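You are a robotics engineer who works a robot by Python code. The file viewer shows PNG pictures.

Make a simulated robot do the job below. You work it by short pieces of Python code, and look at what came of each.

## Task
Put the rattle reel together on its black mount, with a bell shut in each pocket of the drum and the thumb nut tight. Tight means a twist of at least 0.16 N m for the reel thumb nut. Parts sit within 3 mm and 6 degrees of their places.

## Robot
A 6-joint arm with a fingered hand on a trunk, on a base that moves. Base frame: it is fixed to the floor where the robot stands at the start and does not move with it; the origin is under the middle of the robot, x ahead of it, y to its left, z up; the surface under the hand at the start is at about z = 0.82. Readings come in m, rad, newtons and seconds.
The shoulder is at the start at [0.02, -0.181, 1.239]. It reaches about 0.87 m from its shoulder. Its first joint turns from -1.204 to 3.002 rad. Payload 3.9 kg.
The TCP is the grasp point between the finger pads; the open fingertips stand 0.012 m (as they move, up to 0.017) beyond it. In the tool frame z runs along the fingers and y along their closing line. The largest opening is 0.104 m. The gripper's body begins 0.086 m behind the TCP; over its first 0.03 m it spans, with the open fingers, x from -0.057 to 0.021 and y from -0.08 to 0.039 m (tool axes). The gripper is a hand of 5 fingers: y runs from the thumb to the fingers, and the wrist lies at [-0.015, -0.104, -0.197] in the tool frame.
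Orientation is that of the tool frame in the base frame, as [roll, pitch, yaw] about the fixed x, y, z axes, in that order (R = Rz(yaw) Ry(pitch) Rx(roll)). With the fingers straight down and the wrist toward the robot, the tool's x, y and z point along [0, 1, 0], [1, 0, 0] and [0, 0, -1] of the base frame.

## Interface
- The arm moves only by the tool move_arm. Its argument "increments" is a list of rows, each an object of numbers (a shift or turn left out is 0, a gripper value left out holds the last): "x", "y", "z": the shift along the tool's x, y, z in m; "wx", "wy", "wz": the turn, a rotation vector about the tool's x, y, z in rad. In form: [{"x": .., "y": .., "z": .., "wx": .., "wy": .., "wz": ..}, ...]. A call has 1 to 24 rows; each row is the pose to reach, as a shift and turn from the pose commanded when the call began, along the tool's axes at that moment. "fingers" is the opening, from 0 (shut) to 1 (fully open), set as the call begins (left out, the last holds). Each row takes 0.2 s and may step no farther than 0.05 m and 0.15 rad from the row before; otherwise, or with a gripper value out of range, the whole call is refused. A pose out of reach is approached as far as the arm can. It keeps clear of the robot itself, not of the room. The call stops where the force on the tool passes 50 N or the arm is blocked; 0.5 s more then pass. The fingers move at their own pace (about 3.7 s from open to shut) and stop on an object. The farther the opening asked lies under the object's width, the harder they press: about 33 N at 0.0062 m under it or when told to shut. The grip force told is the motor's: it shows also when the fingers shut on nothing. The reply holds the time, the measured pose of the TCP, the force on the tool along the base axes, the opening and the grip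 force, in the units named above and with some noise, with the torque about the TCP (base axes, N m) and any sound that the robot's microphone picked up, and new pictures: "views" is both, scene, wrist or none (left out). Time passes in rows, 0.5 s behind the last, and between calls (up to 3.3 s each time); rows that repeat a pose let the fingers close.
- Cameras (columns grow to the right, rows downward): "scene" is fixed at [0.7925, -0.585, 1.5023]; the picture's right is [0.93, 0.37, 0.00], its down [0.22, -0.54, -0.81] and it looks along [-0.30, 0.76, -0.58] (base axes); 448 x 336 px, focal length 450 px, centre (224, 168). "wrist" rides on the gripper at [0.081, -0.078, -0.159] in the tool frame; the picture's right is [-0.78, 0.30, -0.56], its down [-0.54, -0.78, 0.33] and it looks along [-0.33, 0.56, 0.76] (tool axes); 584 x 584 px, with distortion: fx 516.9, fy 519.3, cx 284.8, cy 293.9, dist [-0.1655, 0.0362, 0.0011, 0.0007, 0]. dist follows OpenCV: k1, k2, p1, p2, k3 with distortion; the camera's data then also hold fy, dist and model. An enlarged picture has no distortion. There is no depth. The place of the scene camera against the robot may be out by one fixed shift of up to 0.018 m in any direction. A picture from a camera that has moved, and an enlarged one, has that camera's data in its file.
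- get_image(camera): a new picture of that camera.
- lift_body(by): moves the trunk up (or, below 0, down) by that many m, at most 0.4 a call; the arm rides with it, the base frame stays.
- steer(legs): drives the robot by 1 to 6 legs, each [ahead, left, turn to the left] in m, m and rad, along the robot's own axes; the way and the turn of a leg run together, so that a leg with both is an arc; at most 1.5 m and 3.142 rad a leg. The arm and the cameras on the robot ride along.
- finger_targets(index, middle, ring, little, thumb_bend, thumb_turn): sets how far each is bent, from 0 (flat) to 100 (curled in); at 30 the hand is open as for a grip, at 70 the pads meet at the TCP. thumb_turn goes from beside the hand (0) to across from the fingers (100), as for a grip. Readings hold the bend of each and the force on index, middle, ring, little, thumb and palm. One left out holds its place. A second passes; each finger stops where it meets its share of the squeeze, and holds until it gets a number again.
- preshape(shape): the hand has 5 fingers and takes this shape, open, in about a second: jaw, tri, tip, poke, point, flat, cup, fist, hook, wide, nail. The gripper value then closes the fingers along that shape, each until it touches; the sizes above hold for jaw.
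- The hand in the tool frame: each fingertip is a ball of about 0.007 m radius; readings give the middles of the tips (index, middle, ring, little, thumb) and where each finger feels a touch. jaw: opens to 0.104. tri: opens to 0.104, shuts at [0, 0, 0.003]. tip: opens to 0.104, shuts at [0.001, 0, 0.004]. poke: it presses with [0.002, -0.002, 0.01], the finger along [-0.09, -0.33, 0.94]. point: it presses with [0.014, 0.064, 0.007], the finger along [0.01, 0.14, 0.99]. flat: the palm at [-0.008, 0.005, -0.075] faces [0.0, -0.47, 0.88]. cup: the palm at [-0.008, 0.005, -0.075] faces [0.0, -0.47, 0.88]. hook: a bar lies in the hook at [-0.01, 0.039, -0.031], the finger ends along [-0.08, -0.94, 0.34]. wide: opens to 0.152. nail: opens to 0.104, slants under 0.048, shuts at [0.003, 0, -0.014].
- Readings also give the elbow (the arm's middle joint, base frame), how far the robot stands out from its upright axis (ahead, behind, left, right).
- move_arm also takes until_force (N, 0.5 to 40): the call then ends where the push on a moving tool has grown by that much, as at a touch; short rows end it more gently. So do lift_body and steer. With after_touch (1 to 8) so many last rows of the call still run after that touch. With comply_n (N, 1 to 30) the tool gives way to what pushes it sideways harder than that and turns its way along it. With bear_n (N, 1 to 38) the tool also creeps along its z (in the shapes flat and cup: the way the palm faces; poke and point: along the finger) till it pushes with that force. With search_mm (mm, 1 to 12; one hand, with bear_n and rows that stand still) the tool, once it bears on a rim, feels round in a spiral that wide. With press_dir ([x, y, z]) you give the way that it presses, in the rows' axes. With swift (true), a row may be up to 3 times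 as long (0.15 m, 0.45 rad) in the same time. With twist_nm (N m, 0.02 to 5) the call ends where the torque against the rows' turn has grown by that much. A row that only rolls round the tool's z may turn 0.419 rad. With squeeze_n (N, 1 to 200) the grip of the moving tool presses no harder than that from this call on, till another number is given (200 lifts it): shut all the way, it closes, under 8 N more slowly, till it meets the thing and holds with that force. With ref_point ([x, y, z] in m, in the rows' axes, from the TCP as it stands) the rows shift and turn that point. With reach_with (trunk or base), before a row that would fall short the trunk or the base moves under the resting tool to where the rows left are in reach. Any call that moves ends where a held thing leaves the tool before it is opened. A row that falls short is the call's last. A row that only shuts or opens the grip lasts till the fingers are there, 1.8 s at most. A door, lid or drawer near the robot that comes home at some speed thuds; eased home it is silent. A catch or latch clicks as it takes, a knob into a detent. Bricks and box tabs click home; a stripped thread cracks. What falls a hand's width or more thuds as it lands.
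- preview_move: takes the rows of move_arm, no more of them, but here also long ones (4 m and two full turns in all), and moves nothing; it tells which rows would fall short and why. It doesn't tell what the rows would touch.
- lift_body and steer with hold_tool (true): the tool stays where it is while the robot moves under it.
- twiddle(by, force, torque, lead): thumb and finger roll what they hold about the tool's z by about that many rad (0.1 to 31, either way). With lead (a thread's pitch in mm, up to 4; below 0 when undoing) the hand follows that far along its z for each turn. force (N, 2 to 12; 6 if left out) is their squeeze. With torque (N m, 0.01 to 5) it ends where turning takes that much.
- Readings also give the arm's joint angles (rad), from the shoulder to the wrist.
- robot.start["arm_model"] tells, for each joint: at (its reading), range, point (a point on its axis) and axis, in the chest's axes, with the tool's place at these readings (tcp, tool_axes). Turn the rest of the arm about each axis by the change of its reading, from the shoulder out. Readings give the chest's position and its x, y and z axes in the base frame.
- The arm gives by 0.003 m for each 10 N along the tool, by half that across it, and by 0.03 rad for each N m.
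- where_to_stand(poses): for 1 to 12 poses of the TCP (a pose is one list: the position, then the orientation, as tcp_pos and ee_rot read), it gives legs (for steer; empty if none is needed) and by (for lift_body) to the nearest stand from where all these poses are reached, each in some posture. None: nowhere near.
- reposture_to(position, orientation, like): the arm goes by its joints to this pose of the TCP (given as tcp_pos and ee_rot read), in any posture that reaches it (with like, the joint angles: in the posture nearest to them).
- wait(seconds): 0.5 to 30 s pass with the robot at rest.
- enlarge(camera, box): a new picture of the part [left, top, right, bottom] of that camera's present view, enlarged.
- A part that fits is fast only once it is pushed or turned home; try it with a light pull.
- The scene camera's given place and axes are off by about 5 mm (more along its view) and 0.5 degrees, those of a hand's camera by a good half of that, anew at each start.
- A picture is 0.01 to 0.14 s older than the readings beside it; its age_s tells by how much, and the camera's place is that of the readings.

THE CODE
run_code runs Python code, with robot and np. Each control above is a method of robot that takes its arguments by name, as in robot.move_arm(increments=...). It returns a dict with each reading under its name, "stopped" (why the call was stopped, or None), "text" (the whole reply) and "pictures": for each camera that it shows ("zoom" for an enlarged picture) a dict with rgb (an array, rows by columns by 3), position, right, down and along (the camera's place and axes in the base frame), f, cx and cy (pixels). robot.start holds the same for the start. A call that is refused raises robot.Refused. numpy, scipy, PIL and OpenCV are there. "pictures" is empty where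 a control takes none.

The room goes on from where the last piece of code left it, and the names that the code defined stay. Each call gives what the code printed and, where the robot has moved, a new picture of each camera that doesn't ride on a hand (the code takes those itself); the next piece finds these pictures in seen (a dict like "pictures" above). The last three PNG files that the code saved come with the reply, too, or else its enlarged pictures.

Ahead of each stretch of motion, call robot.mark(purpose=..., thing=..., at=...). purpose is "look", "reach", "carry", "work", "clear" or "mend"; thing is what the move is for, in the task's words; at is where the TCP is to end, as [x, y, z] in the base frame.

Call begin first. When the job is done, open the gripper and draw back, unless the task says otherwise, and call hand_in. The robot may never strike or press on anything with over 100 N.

Request:
begin()

```text
The code runs in /workdir/runs/start0.
clock: 0.0
tcp_pos: [0.48, -0.3137, 1.0657]
ee_rot: [-3.141, -0.002, 1.57]
contact_force: [0.9, 0.0, -0.3]
ft_torque: [0.01, 0.05, -0.01]
opening: 0.1038
grasp_force: 0.1
shape: jaw
bend: [30.0, 30.0, 30.0, 30.0, 30.0, 97.0]
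finger forces: [0.1, 0.0, 0.0, 0.0, 0.1, 0.0]
fingertips: [[0.0062, 0.0583, 0.0031], [-0.011, 0.0593, 0.0041], [-0.0278, 0.0585, -0.0006], [-0.0432, 0.056, -0.0185], [0.0002, -0.059, 0.0018]]
joint angles: [0.59, 0.473, 0.0, 2.162, 0.522, -2.002, 0.281]
elbow: [0.1985, -0.3321, 1.006]
trunk travel left (down, up): [-0.343, 0.114]
robot x, y, heading: [0.0024, 0.0032, -0.003]
stands out: [0.556, 0.284, 0.284, 0.405]
chest position: [-0.0198, -0.003, 1.2394]
chest axes: [[0.9993, 0.0001, -0.0368], [0.0, 1.0, 0.0029], [0.0368, -0.0029, 0.9993]]
at 0 s; pictures: scene
```

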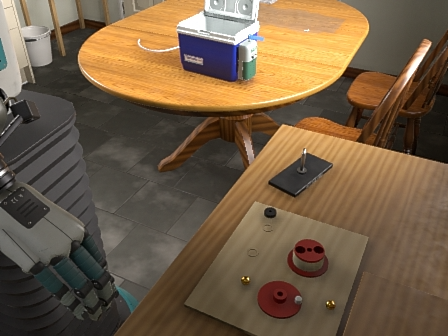

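```python
from PIL import Image
import cv2, json
print(robot.start.keys())
print(robot.start['arm_model'])
for k,v in robot.start['pictures'].items(): print(k,{a:b for a,b in v.items() if a!='rgb'})
def save(p,name): Image.fromarray(np.asarray(p['rgb']).astype(np.uint8)).save(name)
z1=robot.enlarge(camera='scene',box=[220,190,380,336])['pictures']['zoom']; save(z1,'z1.png')
z2=robot.enlarge(camera='scene',box=[260,135,340,205])['pictures']['zoom']; save(z2,'z2.png')
w=robot.get_image(camera='wrist')['pictures']['wrist']; save(w,'w.png')
for v in (z1,z2,w): print(v['rgb'].shape,{a:b for a,b in v.items() if a!='rgb'})
```

```text
dict_keys(['stopped', 'text', 'clock', 'tcp_pos', 'ee_rot', 'contact_force', 'ft_torque', 'opening', 'grasp_force', 'shape', 'bend', 'finger forces', 'fingertips', 'joint angles', 'elbow', 'trunk travel left (down, up)', 'robot x, y, heading', 'stands out', 'chest position', 'chest axes', 'pictures', 'arm_model'])
{'at': [0.5894, 0.47316, 0.0, 2.16211, 0.52133, -2.00277, 0.2817], 'range': [[-1.15192, 2.96706], [-0.40143, 2.56563], [0.0, 0.0], [0.03491, 2.51327], [-2.86234, 2.86234], [-2.00713, 2.00713], [-3.00197, 3.00197]], 'point': [[0.0386, -0.108, 0.0014], [0.0386, -0.1777, 0.0016], [0.0878, -0.2232, -0.0717], [0.2274, -0.3292, -0.2261], [0.2936, -0.3157, -0.1504], [0.3921, -0.3221, 0.0408], [0.4268, -0.3223, -0.0019]], 'axis': [[-0.0001, -1.0, 0.0029], [-0.8306, -0.0015, -0.5568], [0.0, 0.0, 0.0], [-0.2538, -0.889, 0.3811], [0.4133, 0.2565, 0.8737], [0.2155, -0.9598, 0.1798], [0.6305, -0.0039, -0.7762]], 'slides': [False, False, False, False, False, False, False], 'tcp': [0.5036, -0.308, -0.1526], 'tool_axes': [[0.0002, 1.0, -0.0048], [0.9993, 0.0, 0.0364], [0.0364, -0.0048, -0.9993]]}
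scene {'position': array([ 0.7925, -0.585 ,  1.5023]), 'right': array([0.9274, 0.374 , 0.    ]), 'down': array([ 0.2171, -0.5383, -0.8143]), 'along': array([-0.3046,  0.7552, -0.5804]), 'f': 449.6, 'cx': 224.0, 'cy': 168.0, 'age_s': 0.059}
wrist {'position': array([ 0.4003, -0.2328,  1.2232]), 'right': array([ 0.2971, -0.7756,  0.5568]), 'down': array([-0.7766, -0.5356, -0.3316]), 'along': array([ 0.5555, -0.3339, -0.7616]), 'f': 516.9, 'cx': 284.8, 'cy': 293.9, 'fy': 519.3, 'dist': array([-0.1655,  0.0362,  0.0011,  0.0007,  0.    ]), 'model': 'radial', 'age_s': 0.039}
(336, 448, 3) {'position': array([ 0.7925, -0.585 ,  1.5023]), 'right': array([0.9274, 0.374 , 0.    ]), 'down': array([ 0.2171, -0.5383, -0.8143]), 'along': array([-0.3046,  0.7552, -0.5804]), 'f': 1034.7, 'cx': 49.1, 'cy': -50.6, 'age_s': 0.059}
(336, 448, 3) {'position': array([ 0.7925, -0.585 ,  1.5023]), 'right': array([0.9274, 0.374 , 0.    ]), 'down': array([ 0.2171, -0.5383, -0.8143]), 'along': array([-0.3046,  0.7552, -0.5804]), 'f': 2158.0, 'cx': -140.8, 'cy': 158.4, 'age_s': 0.059}
(584, 584, 3) {'position': array([ 0.4003, -0.2328,  1.2232]), 'right': array([ 0.2971, -0.7756,  0.5568]), 'down': array([-0.7766, -0.5356, -0.3316]), 'along': array([ 0.5555, -0.3339, -0.7616]), 'f': 516.9, 'cx': 284.8, 'cy': 293.9, 'fy': 519.3, 'dist': array([-0.1655,  0.0362,  0.0011,  0.0007,  0.    ]), 'model': 'radial', 'age_s': 0.039}
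at 0 s; pictures: z1.png, z2.png, w.png
```

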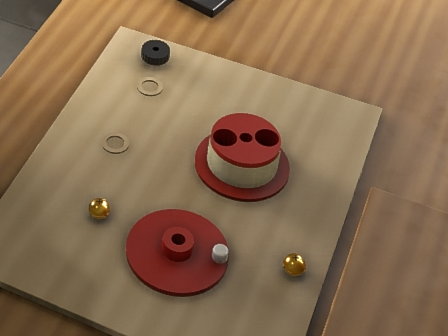

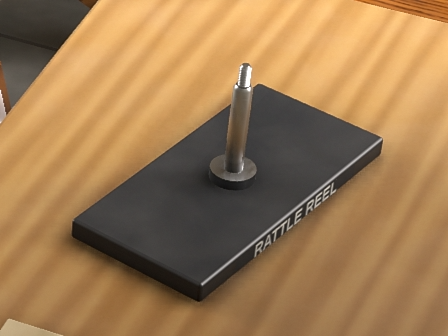

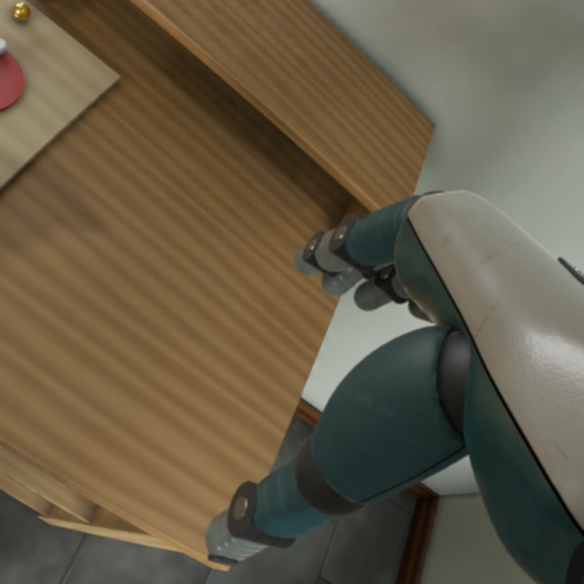

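```python
def zoom(cam,cx,cy,wd,ht=None):
    if ht is None: ht=wd*0.75 if cam=='scene' else wd
    return robot.enlarge(camera=cam,box=[cx-wd/2,cy-ht/2,cx+wd/2,cy+ht/2])['pictures']['zoom']
def up(a,s=2): return cv2.resize(np.asarray(a).astype(np.uint8),None,fx=s,fy=s,interpolation=cv2.INTER_CUBIC)
Z={}
for n,c in dict(nut=(266,222),wash=(250,264),drum=(308,258),plate=(282,298),mount=(302,166),bell=(326,300)).items():
    Z[n]=zoom('scene',c[0],c[1],64)
    print(n,Z[n]['f'],Z[n]['cx'],Z[n]['cy'])
Image.fromarray(np.hstack([up(Z['nut']['rgb']),up(Z['wash']['rgb'])])).save('a.png')
Image.fromarray(np.hstack([up(Z['drum']['rgb']),up(Z['plate']['rgb'])])).save('b.png')
Image.fromarray(np.hstack([up(Z['mount']['rgb']),up(Z['bell']['rgb'])])).save('c.png')
```

```text
nut 3147.1 -70.0 -210.0
wash 3147.1 42.0 -504.0
drum 3147.1 -364.0 -462.0
plate 3147.1 -182.0 -742.0
mount 3147.1 -322.0 182.0
bell 3147.1 -490.0 -756.0
at 0 s; pictures: a.png, b.png, c.png
```

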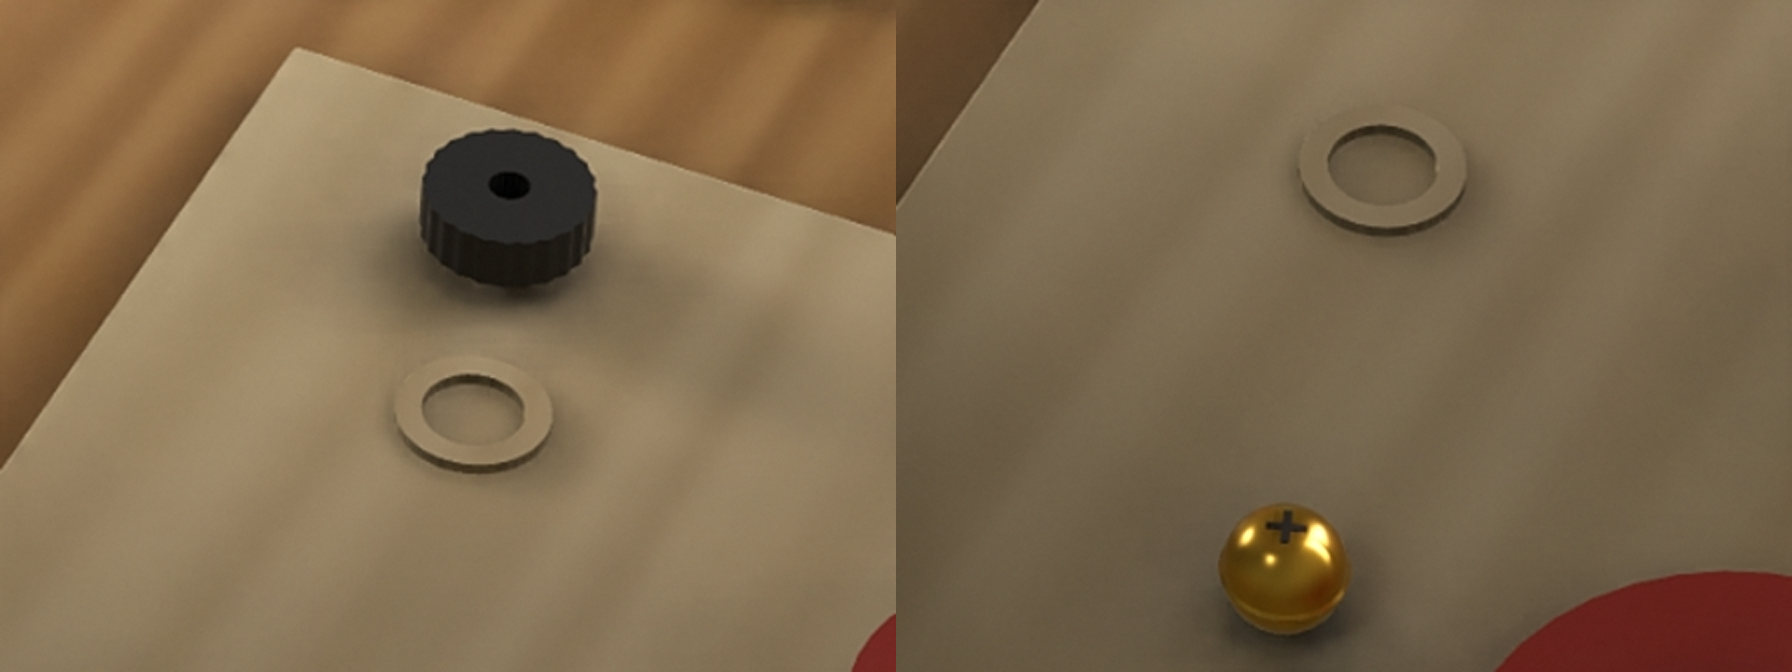

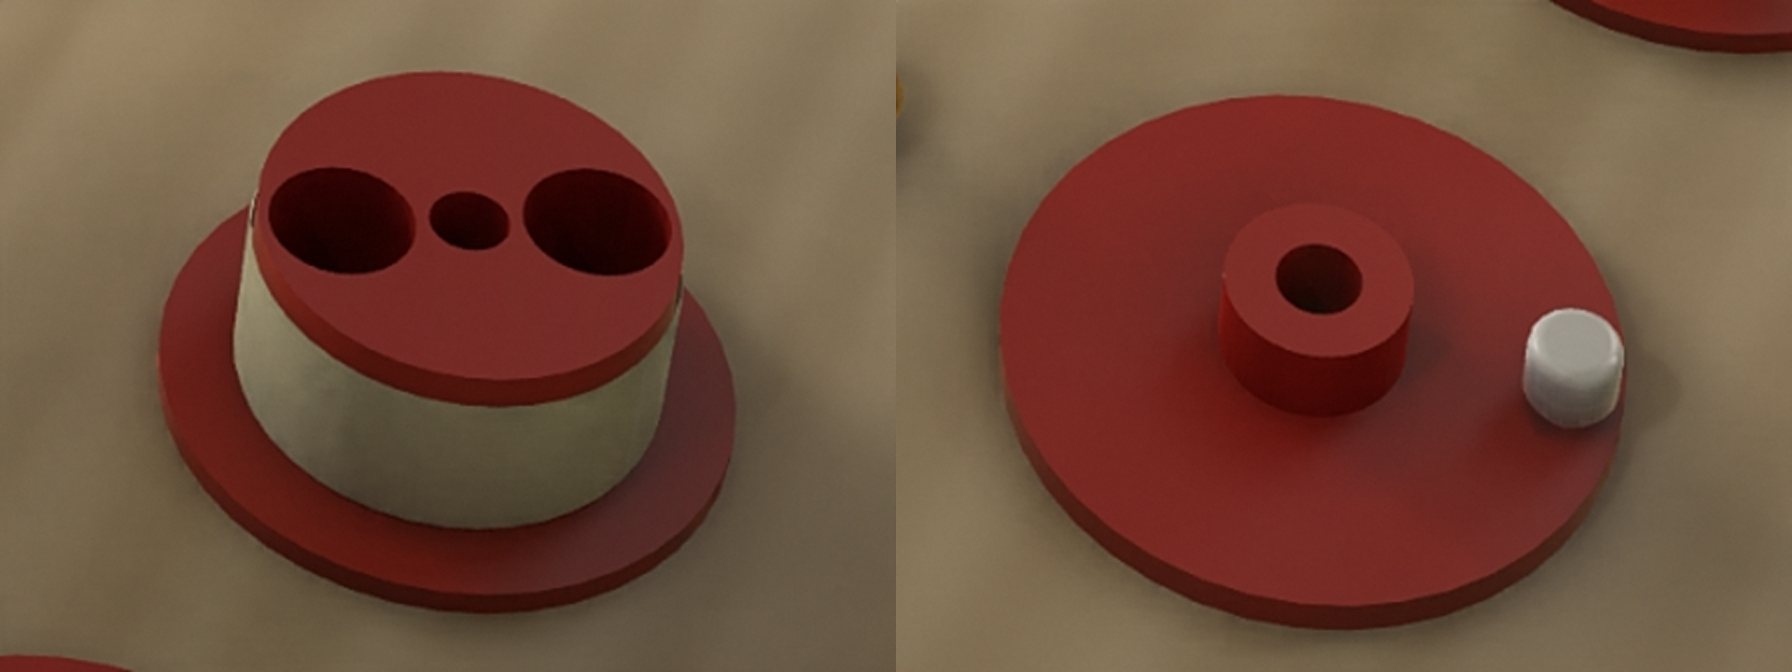

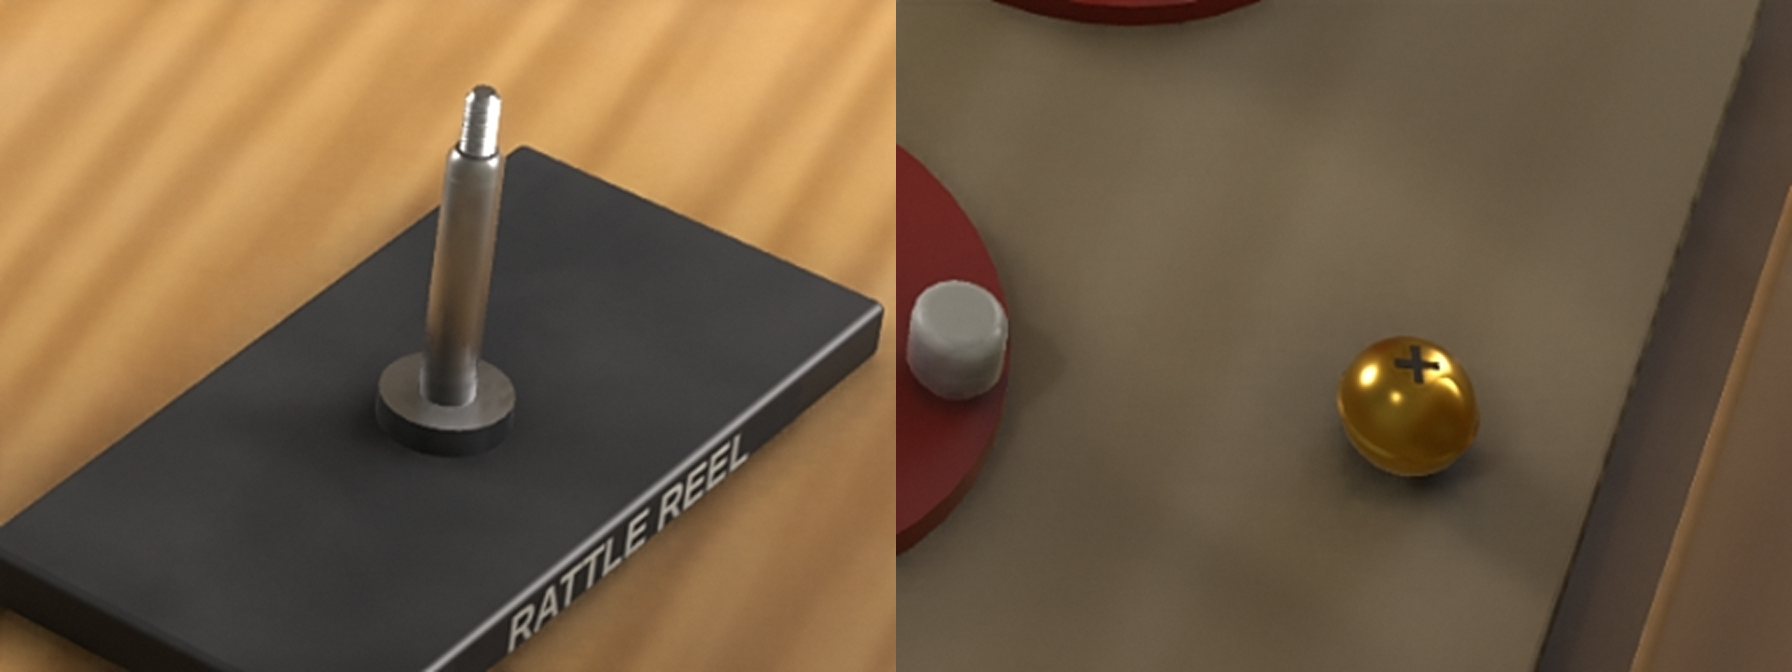

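```python
from scipy.spatial.transform import Rotation as Rot
def ray(p,u,v):
    if 'dist' in p:
        K=np.array([[p['f'],0,p['cx']],[0,p['fy'],p['cy']],[0,0,1]])
        x,y=cv2.undistortPoints(np.array([[[u,v]]],float),K,np.array(p['dist']))[0,0]
    else:
        x,y=(u-p['cx'])/p['f'],(v-p['cy'])/p.get('fy',p['f'])
    d=p['right']*x+p['down']*y+p['along']
    return np.array(p['position']),d/np.linalg.norm(d)
def onz(p,u,v,z):
    o,d=ray(p,u,v); return o+d*(z-o[2])/d[2]
def proj(p,P):
    P=np.atleast_2d(P)-p['position']
    x=P@p['right']/(P@p['along']); y=P@p['down']/(P@p['along'])
    if 'dist' in p:
        k1,k2,p1,p2,k3=p['dist']; r2=x*x+y*y; s=1+k1*r2+k2*r2**2+k3*r2**3
        x,y=x*s+2*p1*x*y+p2*(r2+2*x*x),y*s+p1*(r2+2*y*y)+2*p2*x*y
    return np.stack([p['f']*x+p['cx'],p.get('fy',p['f'])*y+p['cy']],-1)
def tri(rays):
    A=np.zeros((3,3));b=np.zeros(3)
    for o,d in rays:
        M=np.eye(3)-np.outer(d,d);A+=M;b+=M@o
    P=np.linalg.solve(A,b)
    return P,[np.linalg.norm(np.cross(P-o,d)) for o,d in rays]
np.set_printoptions(precision=4,suppress=True)
zb=0.828
print('nut top',onz(Z['nut'],509/2,185/2,zb+0.016))
print('ring1',onz(Z['nut'],473/2,410/2,zb))
print('ring2',onz(Z['wash'],(1383-896)/2,166/2,zb))
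print('bell1',onz(Z['wash'],(1285-896)/2,568/2,zb+.008))
print('bell2',onz(Z['bell'],(1408-896)/2,405/2,zb+.008))
print('drum top',onz(Z['drum'],469/2,220/2,zb+.036), 'flange',onz(Z['drum'],447/2,380/2,zb+.004))
print('plate top',onz(Z['plate'],(1319-896)/2,278/2,zb+.018),onz(Z['plate'],(1313-896)/2,348/2,zb+.005))
print('mount',onz(Z['mount'],447/2,390/2,0.82+.016),onz(Z['mount'],483/2,92/2,0.82+.08))
w1=robot.enlarge(camera='wrist',box=[0,0,130,130])['pictures']['zoom']; save(w1,'w1.png'); print({a:b for a,b in w1.items() if a!='rgb'})
s1=zoom('scene',392,290,112); Image.fromarray(up(s1['rgb'])).save('s1.png')
s0=robot.get_image(camera='scene')['pictures']['scene']; Image.fromarray(up(s0['rgb'],3)).save('s0.png')
```

```text
nut top [0.6045 0.1566 0.844 ]
ring1 [0.6105 0.1215 0.828 ]
ring2 [0.604 0.04  0.828]
bell1 [ 0.6181 -0.0425  0.836 ]
bell2 [ 0.7775 -0.0381  0.836 ]
drum top [0.7147 0.0534 0.864 ] flange [0.7151 0.0534 0.832 ]
plate top [ 0.6887 -0.0562  0.846 ] [ 0.6891 -0.0569  0.833 ]
mount [0.6293 0.3484 0.836 ] [0.6291 0.349  0.9   ]
{'position': array([ 0.4003, -0.2328,  1.2232]), 'right': array([ 0.2971, -0.7756,  0.5568]), 'down': array([-0.7766, -0.5356, -0.3316]), 'along': array([ 0.5555, -0.3339, -0.7616]), 'f': 1881.6, 'cx': 1166.9, 'cy': 1198.8, 'age_s': 0.039}
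at 0 s; pictures: w1.png, s1.png, s0.png
```

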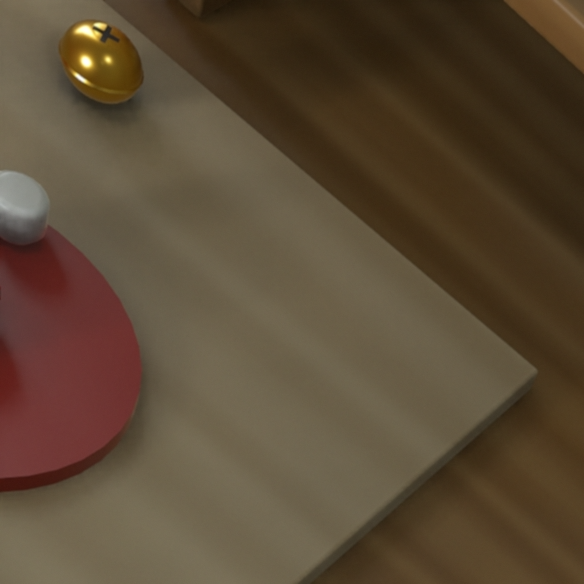

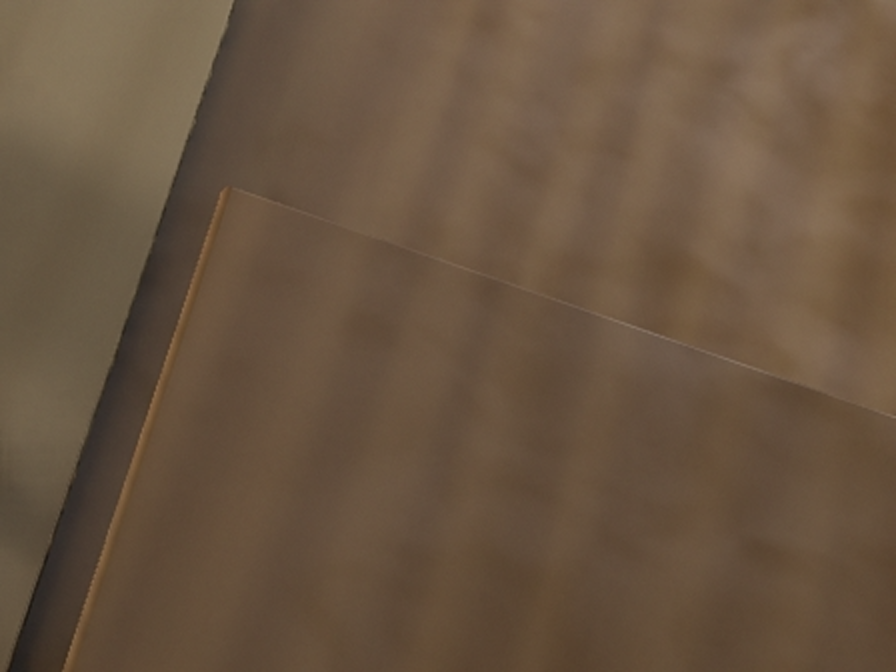

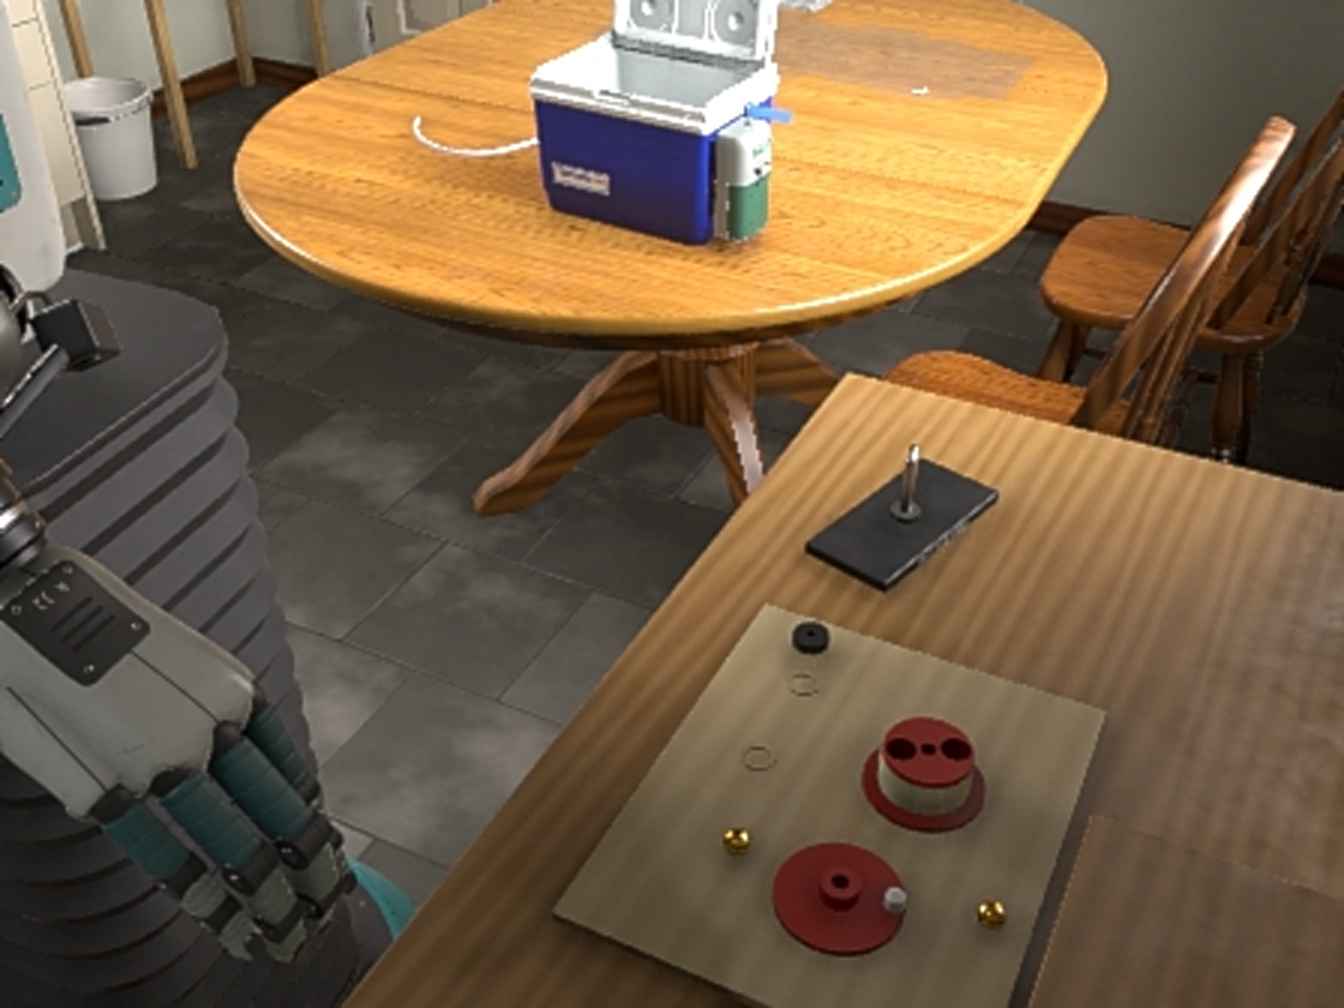

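```python
print('bell2',tri([ray(Z['bell'],(1408-896)/2,405/2),ray(w1,101.5,61)]))
print('bell2 top',tri([ray(Z['bell'],(1416-896)/2,365/2),ray(w1,106,34)]))
print('knob top',tri([ray(Z['bell'],(960-896)/2,312/2),ray(w1,17,193)]))
def plane(p,a,b):
    o,d1=ray(p,*a);_,d2=ray(p,*b);n=np.cross(d1,d2);n/=np.linalg.norm(n);return n,n@o
n,c=plane(w,(150,2),(385,203))
for uv in [(229/2,188/2),(72/2,670/2)]:
    o,d=ray(s1,*uv);print('shelf',o+d*(c-n@o)/(n@d))
def Rm(r): return Rot.from_euler('xyz',r['ee_rot']).as_matrix()
st=robot.start
tips=np.array(st['tcp_pos'])+np.array(st['fingertips'])@Rm(st).T
def draw(p,pts,s=2,rad=None,col=(255,0,255),img=None):
    im=up(p['rgb'],s).copy() if img is None else img
    pts=np.atleast_2d(pts)
    for P,q in zip(pts,proj(p,pts)):
        r=1 if rad is None else rad*p['f']/((P-p['position'])@p['along'])*s
        cv2.circle(im,(int(round((q[0]*s-.5)*16)),int(round((q[1]*s-.5)*16))),int(r*16),col,1,cv2.LINE_AA,4)
    return im
sf=zoom('scene',92,298,80); Image.fromarray(draw(sf,tips,2,0.007)).save('a.png')
wf=zoom('wrist',345,275,140); Image.fromarray(draw(wf,tips,1,0.007)).save('b.png')
wt=zoom('wrist',240,520,120); Image.fromarray(draw(wt,tips,1,0.007)).save('c.png')
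print(onz(s0,555/3,912/3,zb),onz(s0,766/3,604/3,zb),onz(s0,1106/3,712/3,zb),onz(s0,846/3,374/3,.82),onz(s0,345/3,1005/3,.82))
```

```text
bell2 (array([ 0.7772, -0.043 ,  0.8393]), [np.float64(0.0017248514567446177), np.float64(0.001724851456744634)])
bell2 top (array([ 0.7771, -0.0431,  0.8472]), [np.float64(0.0017302846686571734), np.float64(0.0017302846686573154)])
knob top (array([ 0.7217, -0.0579,  0.8484]), [np.float64(0.0020227270756575932), np.float64(0.002022727075657521)])
shelf [ 0.8199 -0.0062  0.9083]
shelf [ 0.8087 -0.1408  0.9119]
[ 0.532  -0.1283  0.828 ] [0.5569 0.1951 0.828 ] [0.8186 0.172  0.828 ] [0.5126 0.5777 0.82  ] [ 0.4457 -0.226   0.82  ]
at 0 s; pictures: a.png, b.png, c.png
```

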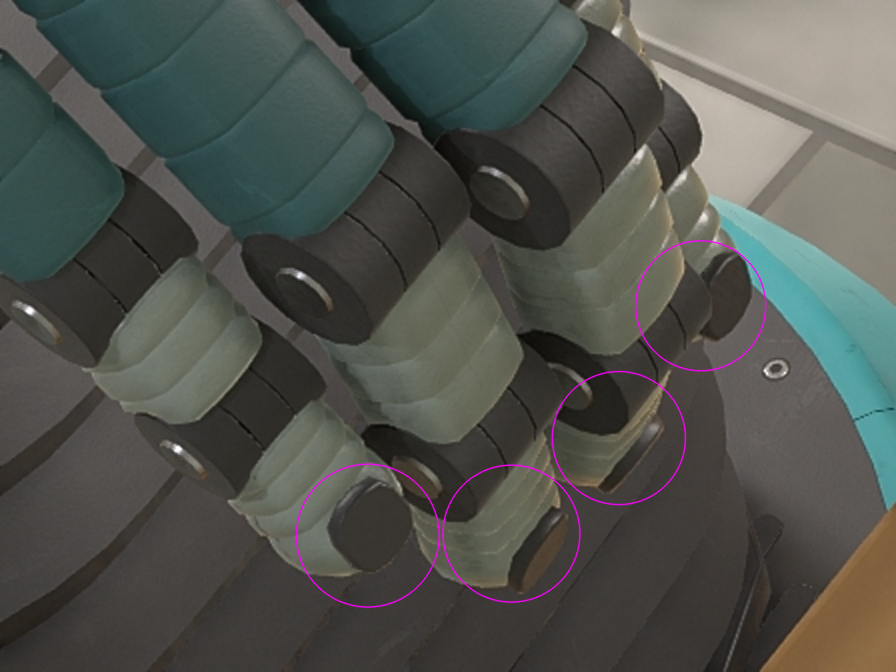

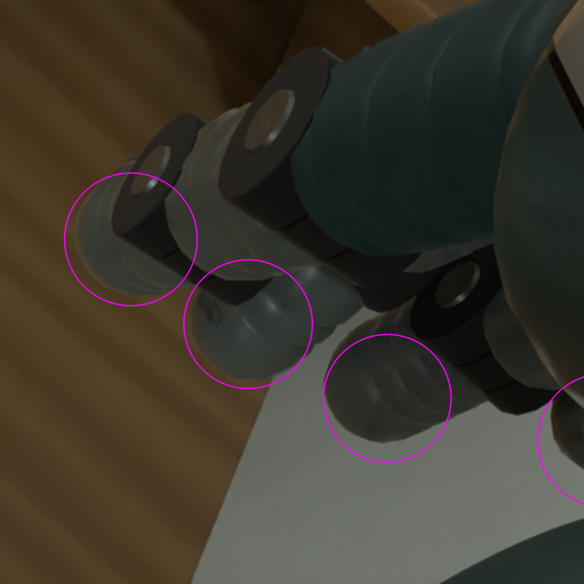

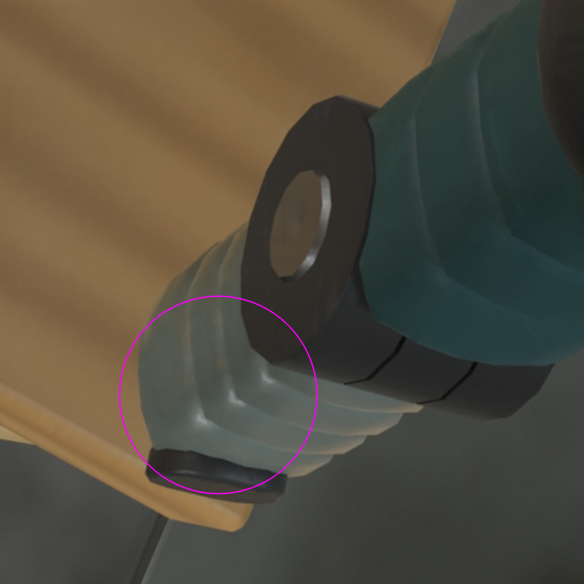

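```python
from scipy.optimize import least_squares
AM=robot.start['arm_model']
q0=np.array(AM['at']);PT=np.array(AM['point']);AX=np.array(AM['axis']);RG=np.array(AM['range'])
act=[0,1,3,4,5,6]
print(np.array(AM['tool_axes']), np.array(st['chest axes']))
def fk(q,chest_p,chest_R,full=False):
    R=np.eye(3);t=np.zeros(3);pts=[]
    for i in range(7):
        pts.append(chest_p+chest_R@(R@PT[i]+t))
        if i==2: continue
        Ri=Rot.from_rotvec(AX[i]/np.linalg.norm(AX[i])*(q[i]-q0[i])).as_matrix()
        ti=PT[i]-Ri@PT[i]
        t=R@ti+t;R=R@Ri
    P=chest_p+chest_R@(R@np.array(AM['tcp'])+t); RR=chest_R@R@np.array(AM['tool_axes']).T
    return (P,RR,np.array(pts)) if full else (P,RR)
cp=np.array(st['chest position']);cR=np.array(st['chest axes']).T
print(fk(q0,cp,cR,True))
R0=np.array([[0,1,0],[1,0,0],[0,0,-1.]]).T
def Rz(a): return Rot.from_euler('z',a).as_matrix()
def Rdown(yaw_deg): return Rz(np.radians(yaw_deg))@R0
def ik(P,R,cp,cR,qi=q0):
    def f(x):
        q=np.zeros(7);q[act]=x;p,r=fk(q,cp,cR)
        return np.r_[p-P,0.3*Rot.from_matrix(r@R.T).as_rotvec()]
    s=least_squares(f,np.clip(qi[act],RG[act,0]+1e-3,RG[act,1]-1e-3),bounds=(RG[act,0],RG[act,1]))
    q=np.zeros(7);q[act]=s.x
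    return q,np.linalg.norm(s.fun)
T=dict(drum=[.715,.053,.85],bell1=[.618,-.043,.84],bell2=[.777,-.04,.84],nut=[.604,.157,.84],mount=[.629,.349,.87],mounthi=[.629,.349,.96])
for bx,by in [(0.12,0.25),(0.12,0.35)]:
    print('stand',bx,by)
    for n,P in T.items():
        out=[]
        for yaw in (-60,-45,-30,-15,0,15,30,45,60,90):
            q,e=ik(np.array(P),Rdown(yaw),cp+[bx,by,0],cR)
            m=np.min(np.minimum(q-RG[:,0],RG[:,1]-q)[act])
            out.append('%d:%s'%(yaw,'%.2f'%m if e<1e-3 else ' -- '))
        print(n,' '.join(out))
```

```text
[[ 0.0002  1.     -0.0048]
 [ 0.9993  0.      0.0364]
 [ 0.0364 -0.0048 -0.9993]] [[ 0.9993  0.0001 -0.0368]
 [ 0.      1.      0.0029]
 [ 0.0368 -0.0029  0.9993]]
(array([ 0.4778, -0.3105,  1.0675]), array([[ 0.    ,  0.9999, -0.0004],
       [ 1.    , -0.    , -0.0019],
       [-0.0019, -0.0004, -1.    ]]), array([[ 0.0188, -0.111 ,  1.2391],
       [ 0.0188, -0.1807,  1.2391],
       [ 0.0653, -0.226 ,  1.1639],
       [ 0.1991, -0.3315,  1.0041],
       [ 0.2681, -0.3182,  1.0774],
       [ 0.3735, -0.3252,  1.2648],
       [ 0.4066, -0.3253,  1.2209]]))
stand 0.12 0.25
drum -60:0.16 -45:0.18 -30:0.21 -15:0.26 0:0.32 15:0.39 30:0.46 45:0.51 60:0.43 90:0.29
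bell1 -60:0.34 -45:0.38 -30:0.45 -15:0.54 0:0.63 15:0.63 30:0.61 45:0.53 60:0.41 90:0.11
bell2 -60:0.36 -45:0.39 -30:0.42 -15:0.47 0:0.53 15:0.58 30:0.62 45:0.54 60: --  90: -- 
nut -60: --  -45: --  -30: --  -15: --  0: --  15:0.00 30:0.10 45:0.19 60:0.26 90:0.06
mount -60: --  -45: --  -30: --  -15: --  0: --  15: --  30: --  45: --  60: --  90: -- 
mounthi -60: --  -45: --  -30: --  -15: --  0: --  15: --  30: --  45: --  60: --  90: -- 
stand 0.12 0.35
drum -60:0.36 -45:0.40 -30:0.45 -15:0.51 0:0.58 15:0.64 30:0.63 45:0.54 60:0.45 90: -- 
bell1 -60:0.47 -45:0.56 -30:0.65 -15:0.72 0:0.77 15:0.79 30:0.73 45:0.61 60:0.44 90:0.12
bell2 -60:0.52 -45:0.56 -30:0.60 -15:0.65 0:0.70 15:0.68 30: --  45: --  60: --  90: -- 
nut -60:0.05 -45:0.06 -30:0.11 -15:0.18 0:0.27 15:0.37 30:0.47 45:0.41 60:0.32 90:0.07
mount -60: --  -45: --  -30: --  -15: --  0: --  15: --  30: --  45: --  60:0.00 90:0.09
mounthi -60: --  -45: --  -30: --  -15: --  0: --  15: --  30: --  45: --  60: --  90: --
at 0 s; pictures: none, as the robot has not moved
```

```python
def chest_for(bx,by,h,dz=0):
    Rh=Rz(np.radians(h)); return np.array([bx,by,0])+Rh@(cp-[0.0,0.0,0])+[0,0,dz],Rh@cR
for bx,by,h in [(0.14,0.45,0),(0.15,0.52,0),(0.13,0.25,20),(0.13,0.15,30),(0.13,0.3,20),(0.13,0.25,30)]:
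    print('stand',bx,by,h)
    c1,c2=chest_for(bx,by,h)
    for n,P in T.items():
        out=[]
        for yaw in (-90,-60,-45,-30,-15,0,15,30,45,60,90):
            q,e=ik(np.array(P),Rdown(yaw),c1,c2)
            mm=np.minimum(q-RG[:,0],RG[:,1]-q)[act]
            out.append('%d:%s'%(yaw,'%.2f/%d'%(mm.min(),act[mm.argmin()]) if e<1e-3 else '  --  '))
        print('%7s'%n,' '.join(out))
def pose(P,R): return list(map(float,P))+list(map(float,Rot.from_matrix(R).as_euler('xyz')))
print(robot.where_to_stand(poses=[pose(P,Rdown(0)) for P in T.values()])['text'])
```

```text
stand 0.14 0.45 0
   drum -90:0.42/5 -60:0.58/1 -45:0.63/1 -30:0.69/1 -15:0.76/5 0:0.77/5 15:0.74/5 30:0.67/5 45:0.56/5 60:0.45/5 90:  --  
  bell1 -90:0.34/5 -60:0.56/5 -45:0.68/5 -30:0.81/5 -15:0.88/3 0:0.92/3 15:0.94/5 30:0.80/5 45:0.61/5 60:0.40/5 90:  --  
  bell2 -90:  --   -60:0.39/3 -45:0.59/3 -30:0.68/3 -15:0.66/3 0:0.47/3 15:  --   30:  --   45:  --   60:  --   90:  --  
    nut -90:0.20/5 -60:0.33/1 -45:0.38/1 -30:0.46/1 -15:0.56/3 0:0.54/3 15:0.55/3 30:0.59/3 45:0.57/5 60:0.45/5 90:0.11/5
  mount -90:  --   -60:  --   -45:  --   -30:  --   -15:  --   0:  --   15:0.02/1 30:0.12/1 45:0.21/1 60:0.21/5 90:0.00/5
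mounthi -90:  --   -60:  --   -45:  --   -30:  --   -15:  --   0:  --   15:  --   30:0.08/1 45:0.05/5 60:  --   90:  --  
stand 0.15 0.52 0
   drum -90:0.49/5 -60:0.65/5 -45:0.72/5 -30:0.79/5 -15:0.83/5 0:0.83/5 15:0.79/5 30:0.69/5 45:0.58/5 60:  --   90:  --  
  bell1 -90:0.45/5 -60:0.68/5 -45:0.82/5 -30:0.95/5 -15:1.04/5 0:1.04/5 15:0.93/5 30:0.74/5 45:0.53/5 60:  --   90:  --  
  bell2 -90:  --   -60:  --   -45:  --   -30:  --   -15:  --   0:  --   15:  --   30:  --   45:  --   60:  --   90:  --  
    nut -90:0.19/5 -60:0.41/5 -45:0.50/5 -30:0.58/5 -15:0.57/3 0:0.57/3 15:0.60/3 30:0.67/3 45:0.70/5 60:0.52/5 90:0.13/5
  mount -90:  --   -60:  --   -45:  --   -30:0.01/1 -15:0.07/1 0:0.17/1 15:0.28/1 30:0.37/5 45:0.31/5 60:0.23/5 90:0.00/5
mounthi -90:  --   -60:  --   -45:  --   -30:  --   -15:0.03/1 0:0.13/1 15:0.15/5 30:0.10/5 45:0.08/5 60:0.03/5 90:  --  
stand 0.13 0.25 20
   drum -90:0.07/5 -60:0.29/5 -45:0.39/5 -30:0.48/5 -15:0.57/5 0:0.65/5 15:0.67/3 30:0.70/3 45:0.77/3 60:0.67/5 90:0.33/5
  bell1 -90:  --   -60:0.21/5 -45:0.38/5 -30:0.42/3 -15:0.40/3 0:  --   15:  --   30:  --   45:  --   60:  --   90:0.75/5
  bell2 -90:0.30/5 -60:0.47/5 -45:0.57/5 -30:0.67/5 -15:0.77/5 0:0.86/5 15:0.91/5 30:0.88/5 45:0.78/5 60:0.62/5 90:  --  
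    nut -90:  --   -60:0.13/1 -45:0.14/1 -30:0.17/1 -15:0.24/1 0:0.34/1 15:0.36/3 30:0.35/3 45:0.36/3 60:0.41/3 90:0.37/5
  mount -90:  --   -60:  --   -45:  --   -30:  --   -15:  --   0:  --   15:  --   30:  --   45:0.02/1 60:0.11/1 90:0.17/5
mounthi -90:  --   -60:  --   -45:  --   -30:  --   -15:  --   0:  --   15:  --   30:  --   45:  --   60:0.08/1 90:  --  
stand 0.13 0.15 30
   drum -90:  --   -60:0.18/5 -45:0.29/5 -30:0.39/5 -15:0.48/5 0:0.57/5 15:0.57/3 30:0.58/3 45:0.62/3 60:0.69/3 90:0.51/5
  bell1 -90:  --   -60:0.08/5 -45:0.22/5 -30:0.33/3 -15:0.29/3 0:  --   15:  --   30:  --   45:  --   60:  --   90:  --  
  bell2 -90:0.12/5 -60:0.31/5 -45:0.42/5 -30:0.54/5 -15:0.67/5 0:0.81/5 15:0.82/3 30:0.86/3 45:0.94/3 60:0.84/5 90:0.42/5
    nut -90:  --   -60:0.09/1 -45:0.07/1 -30:0.08/1 -15:0.11/1 0:0.18/1 15:0.28/1 30:0.36/3 45:0.35/3 60:0.37/3 90:0.42/5
  mount -90:  --   -60:  --   -45:  --   -30:  --   -15:  --   0:  --   15:  --   30:  --   45:0.00/1 60:0.09/1 90:0.23/1
mounthi -90:  --   -60:  --   -45:  --   -30:  --   -15:  --   0:  --   15:  --   30:  --   45:  --   60:0.05/1 90:0.07/5
stand 0.13 0.3 20
   drum -90:0.08/5 -60:0.29/5 -45:0.40/5 -30:0.51/5 -15:0.63/5 0:0.68/3 15:0.69/3 30:0.74/3 45:0.82/3 60:0.74/5 90:0.33/5
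  bell1 -90:  --   -60:0.30/5 -45:0.48/3 -30:  --   -15:  --   0:  --   15:  --   30:  --   45:  --   60:  --   90:0.73/5
  bell2 -90:0.35/5 -60:0.52/5 -45:0.62/5 -30:0.74/5 -15:0.85/5 0:0.95/5 15:0.98/5 30:0.92/5 45:0.78/5 60:0.60/5 90:  --  
    nut -90:  --   -60:0.25/5 -45:0.31/1 -30:0.36/1 -15:0.41/3 0:0.35/3 15:0.32/3 30:0.32/3 45:0.35/3 60:0.41/3 90:0.51/5
  mount -90:  --   -60:  --   -45:  --   -30:  --   -15:  --   0:  --   15:  --   30:0.06/1 45:0.17/1 60:0.27/1 90:0.14/5
mounthi -90:  --   -60:  --   -45:  --   -30:  --   -15:  --   0:  --   15:  --   30:0.02/1 45:0.13/1 60:0.07/5 90:  --  
stand 0.13 0.25 30
   drum -90:  --   -60:0.17/5 -45:0.29/5 -30:0.44/5 -15:0.57/3 0:0.55/3 15:0.56/3 30:0.60/3 45:0.65/3 60:0.75/3 90:0.64/5
  bell1 -90:  --   -60:0.33/5 -45:  --   -30:  --   -15:  --   0:  --   15:  --   30:  --   45:  --   60:  --   90:  --  
  bell2 -90:0.18/5 -60:0.39/5 -45:0.53/5 -30:0.71/5 -15:0.86/3 0:0.87/3 15:0.90/3 30:0.96/0 45:1.11/3 60:0.89/5 90:0.35/5
    nut -90:  --   -60:0.13/5 -45:0.26/5 -30:0.37/5 -15:0.35/3 0:0.29/3 15:0.25/3 30:0.25/3 45:0.27/3 60:0.31/3 90:0.46/3
  mount -90:  --   -60:  --   -45:  --   -30:  --   -15:  --   0:  --   15:0.05/1 30:0.14/1 45:0.25/1 60:0.36/1 90:0.23/5
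mounthi -90:  --   -60:  --   -45:  --   -30:  --   -15:  --   0:  --   15:0.00/1 30:0.10/1 45:0.16/5 60:0.10/5 90:0.02/5
legs: [[0.0, 0.075, 0.0], [0.0, 0.0, 0.524]]
by: -0.2
at 0 s; pictures: scene
```

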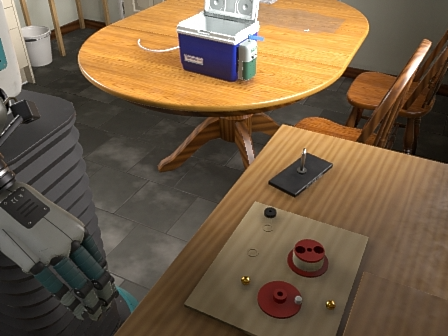

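```python
import itertools,time
for z in (0.72,0.76,0.8): print([onz(s0,u/3,v/3,z)[:2] for u,v in [(300,255),(450,310),(600,330),(800,320)]])
def rv2m(v):
    return cv2.Rodrigues(np.asarray(v,float))[0]
AXn=AX/np.maximum(np.linalg.norm(AX,axis=1),1e-9)[:,None]; TCPm=np.array(AM['tcp']); TAm=np.array(AM['tool_axes']).T
def fk(q,chest_p,chest_R,full=False):
    R=np.eye(3);t=np.zeros(3);pts=[]
    for i in range(7):
        if full: pts.append(chest_p+chest_R@(R@PT[i]+t))
        if i==2: continue
        Ri=rv2m(AXn[i]*(q[i]-q0[i])); t=R@(PT[i]-Ri@PT[i])+t;R=R@Ri
    P=chest_p+chest_R@(R@TCPm+t); RR=chest_R@R@TAm
    return (P,RR,np.array(pts)) if full else (P,RR)
def ik(P,R,cp,cR,qi=np.array([.6,.2,0,1.5,.2,-1.3,.1])):
    def f(x):
        q=np.zeros(7);q[act]=x;p,r=fk(q,cp,cR)
        return np.r_[p-P,0.3*cv2.Rodrigues(r@R.T)[0].ravel()]
    s=least_squares(f,qi[act],method='lm')
    q=np.zeros(7);q[act]=s.x
    return q,np.linalg.norm(s.fun)
def marg(P,R,c1,c2):
    q,e=ik(np.array(P),R,c1,c2)
    mm=np.minimum(q-RG[:,0],RG[:,1]-q); mm[3]=min(mm[3],q[3]-0.35)
    return (mm[act].min() if e<1e-3 else -1),act[mm[act].argmin()]
res=[];t0=time.time()
for bx,by,h,dz in itertools.product((-0.05,0,0.05,0.1),(0.1,0.17,0.24),(20,30,40,50),(0,0.08)):
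    c1,c2=chest_for(bx,by,h,dz)
    ms=[marg(T[n],Rdown(y),c1,c2)[0] for n,y in [('drum',20),('bell1',20),('bell2',-45),('bell2',20),('nut',20),('mount',0),('mount',60),('mounthi',25)]]
    res.append((min(ms),bx,by,h,dz,np.round(ms,2)))
res.sort(key=lambda r:-r[0])
for r in res[:10]: print(r)
print()
for r in [r for r in res if r[4]==0][:10]: print(r)
print(time.time()-t0)
```

```text
[array([-0.2997,  0.7818]), array([-0.0323,  0.717 ]), array([0.1636, 0.7393]), array([0.3821, 0.8554])]
[array([-0.2439,  0.7119]), array([0.0098, 0.6505]), array([0.1958, 0.6716]), array([0.4031, 0.7818])]
[array([-0.188 ,  0.6421]), array([0.052 , 0.5839]), array([0.228 , 0.6039]), array([0.4241, 0.7081])]
(np.float64(0.1997587844979876), 0.05, 0.24, 30, 0.08, array([1.06, 0.65, 0.42, 0.5 , 0.7 , 0.2 , 0.46, 0.27]))
(np.float64(0.18210565390622144), 0.05, 0.1, 40, 0.08, array([0.96, 0.65, 0.62, 0.86, 0.57, 0.18, 0.38, 0.22]))
(np.float64(0.16406569827231454), 0.05, 0.17, 40, 0.08, array([0.96, 0.16, 0.67, 0.81, 0.66, 0.27, 0.52, 0.34]))
(np.float64(0.1568896864549586), 0, 0.17, 40, 0.08, array([0.96, 0.59, 0.16, 0.36, 0.82, 0.35, 0.57, 0.44]))
(np.float64(0.15380822532064387), 0, 0.17, 30, 0, array([0.82, 0.72, 0.27, 0.49, 0.63, 0.15, 0.37, 0.21]))
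(np.float64(0.10201718708828883), 0.1, 0.24, 30, 0.08, array([0.87, 0.3 , 0.79, 0.88, 0.55, 0.1 , 0.39, 0.16]))
(np.float64(0.10033431611540261), 0.05, 0.17, 30, 0.08, array([0.88, 0.75, 0.43, 0.64, 0.54, 0.1 , 0.31, 0.13]))
(np.float64(0.088216173468401), 0, 0.1, 40, 0.08, array([0.93, 0.82, 0.09, 0.47, 0.63, 0.26, 0.45, 0.31]))
(np.float64(0.08740966359998165), 0.1, 0.1, 40, 0.08, array([0.8 , 0.46, 0.61, 1.05, 0.47, 0.09, 0.29, 0.1 ]))
(np.float64(0.0804967505062748), 0, 0.1, 30, 0, array([0.76, 0.7 , 0.18, 0.55, 0.42, 0.08, 0.26, 0.11]))

(np.float64(0.15380822532064387), 0, 0.17, 30, 0, array([0.82, 0.72, 0.27, 0.49, 0.63, 0.15, 0.37, 0.21]))
(np.float64(0.0804967505062748), 0, 0.1, 30, 0, array([0.76, 0.7 , 0.18, 0.55, 0.42, 0.08, 0.26, 0.11]))
(np.float64(-0.01138051003476348), 0.05, 0.1, 30, 0, array([ 0.71,  0.52,  0.61,  0.88,  0.34, -0.01,  0.18,  0.01]))
(np.float64(-0.015076662959038756), 0.05, 0.24, 20, 0, array([ 0.76,  0.69,  0.48,  0.59,  0.55, -0.02,  0.24,  0.04]))
(np.float64(-0.10140020318829329), 0.05, 0.17, 20, 0, array([ 0.68,  0.64,  0.47,  0.69,  0.31, -0.1 ,  0.1 , -0.08]))
(np.float64(-0.11962354447354923), 0.1, 0.1, 30, 0, array([ 0.65,  0.36,  0.47,  0.84,  0.23, -0.12,  0.08, -0.12]))
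(np.float64(-0.1330372370540615), 0.1, 0.24, 20, 0, array([ 0.74,  0.44,  0.63,  0.88,  0.46, -0.13,  0.15, -0.09]))
(np.float64(-0.15443044264349354), 0.05, 0.1, 20, 0, array([ 0.51,  0.64,  0.39,  0.71,  0.12, -0.15,  0.01, -0.15]))
(np.float64(-0.21774869059782703), 0.1, 0.17, 20, 0, array([ 0.65,  0.46,  0.6 ,  0.82,  0.23, -0.22,  0.01, -0.21]))
(np.float64(-0.282861773762148), 0.1, 0.1, 20, 0, array([ 0.48,  0.46,  0.49,  0.73,  0.01, -0.26, -0.09, -0.28]))
4.371346712112427
at 0 s; pictures: none, as the robot has not moved
```

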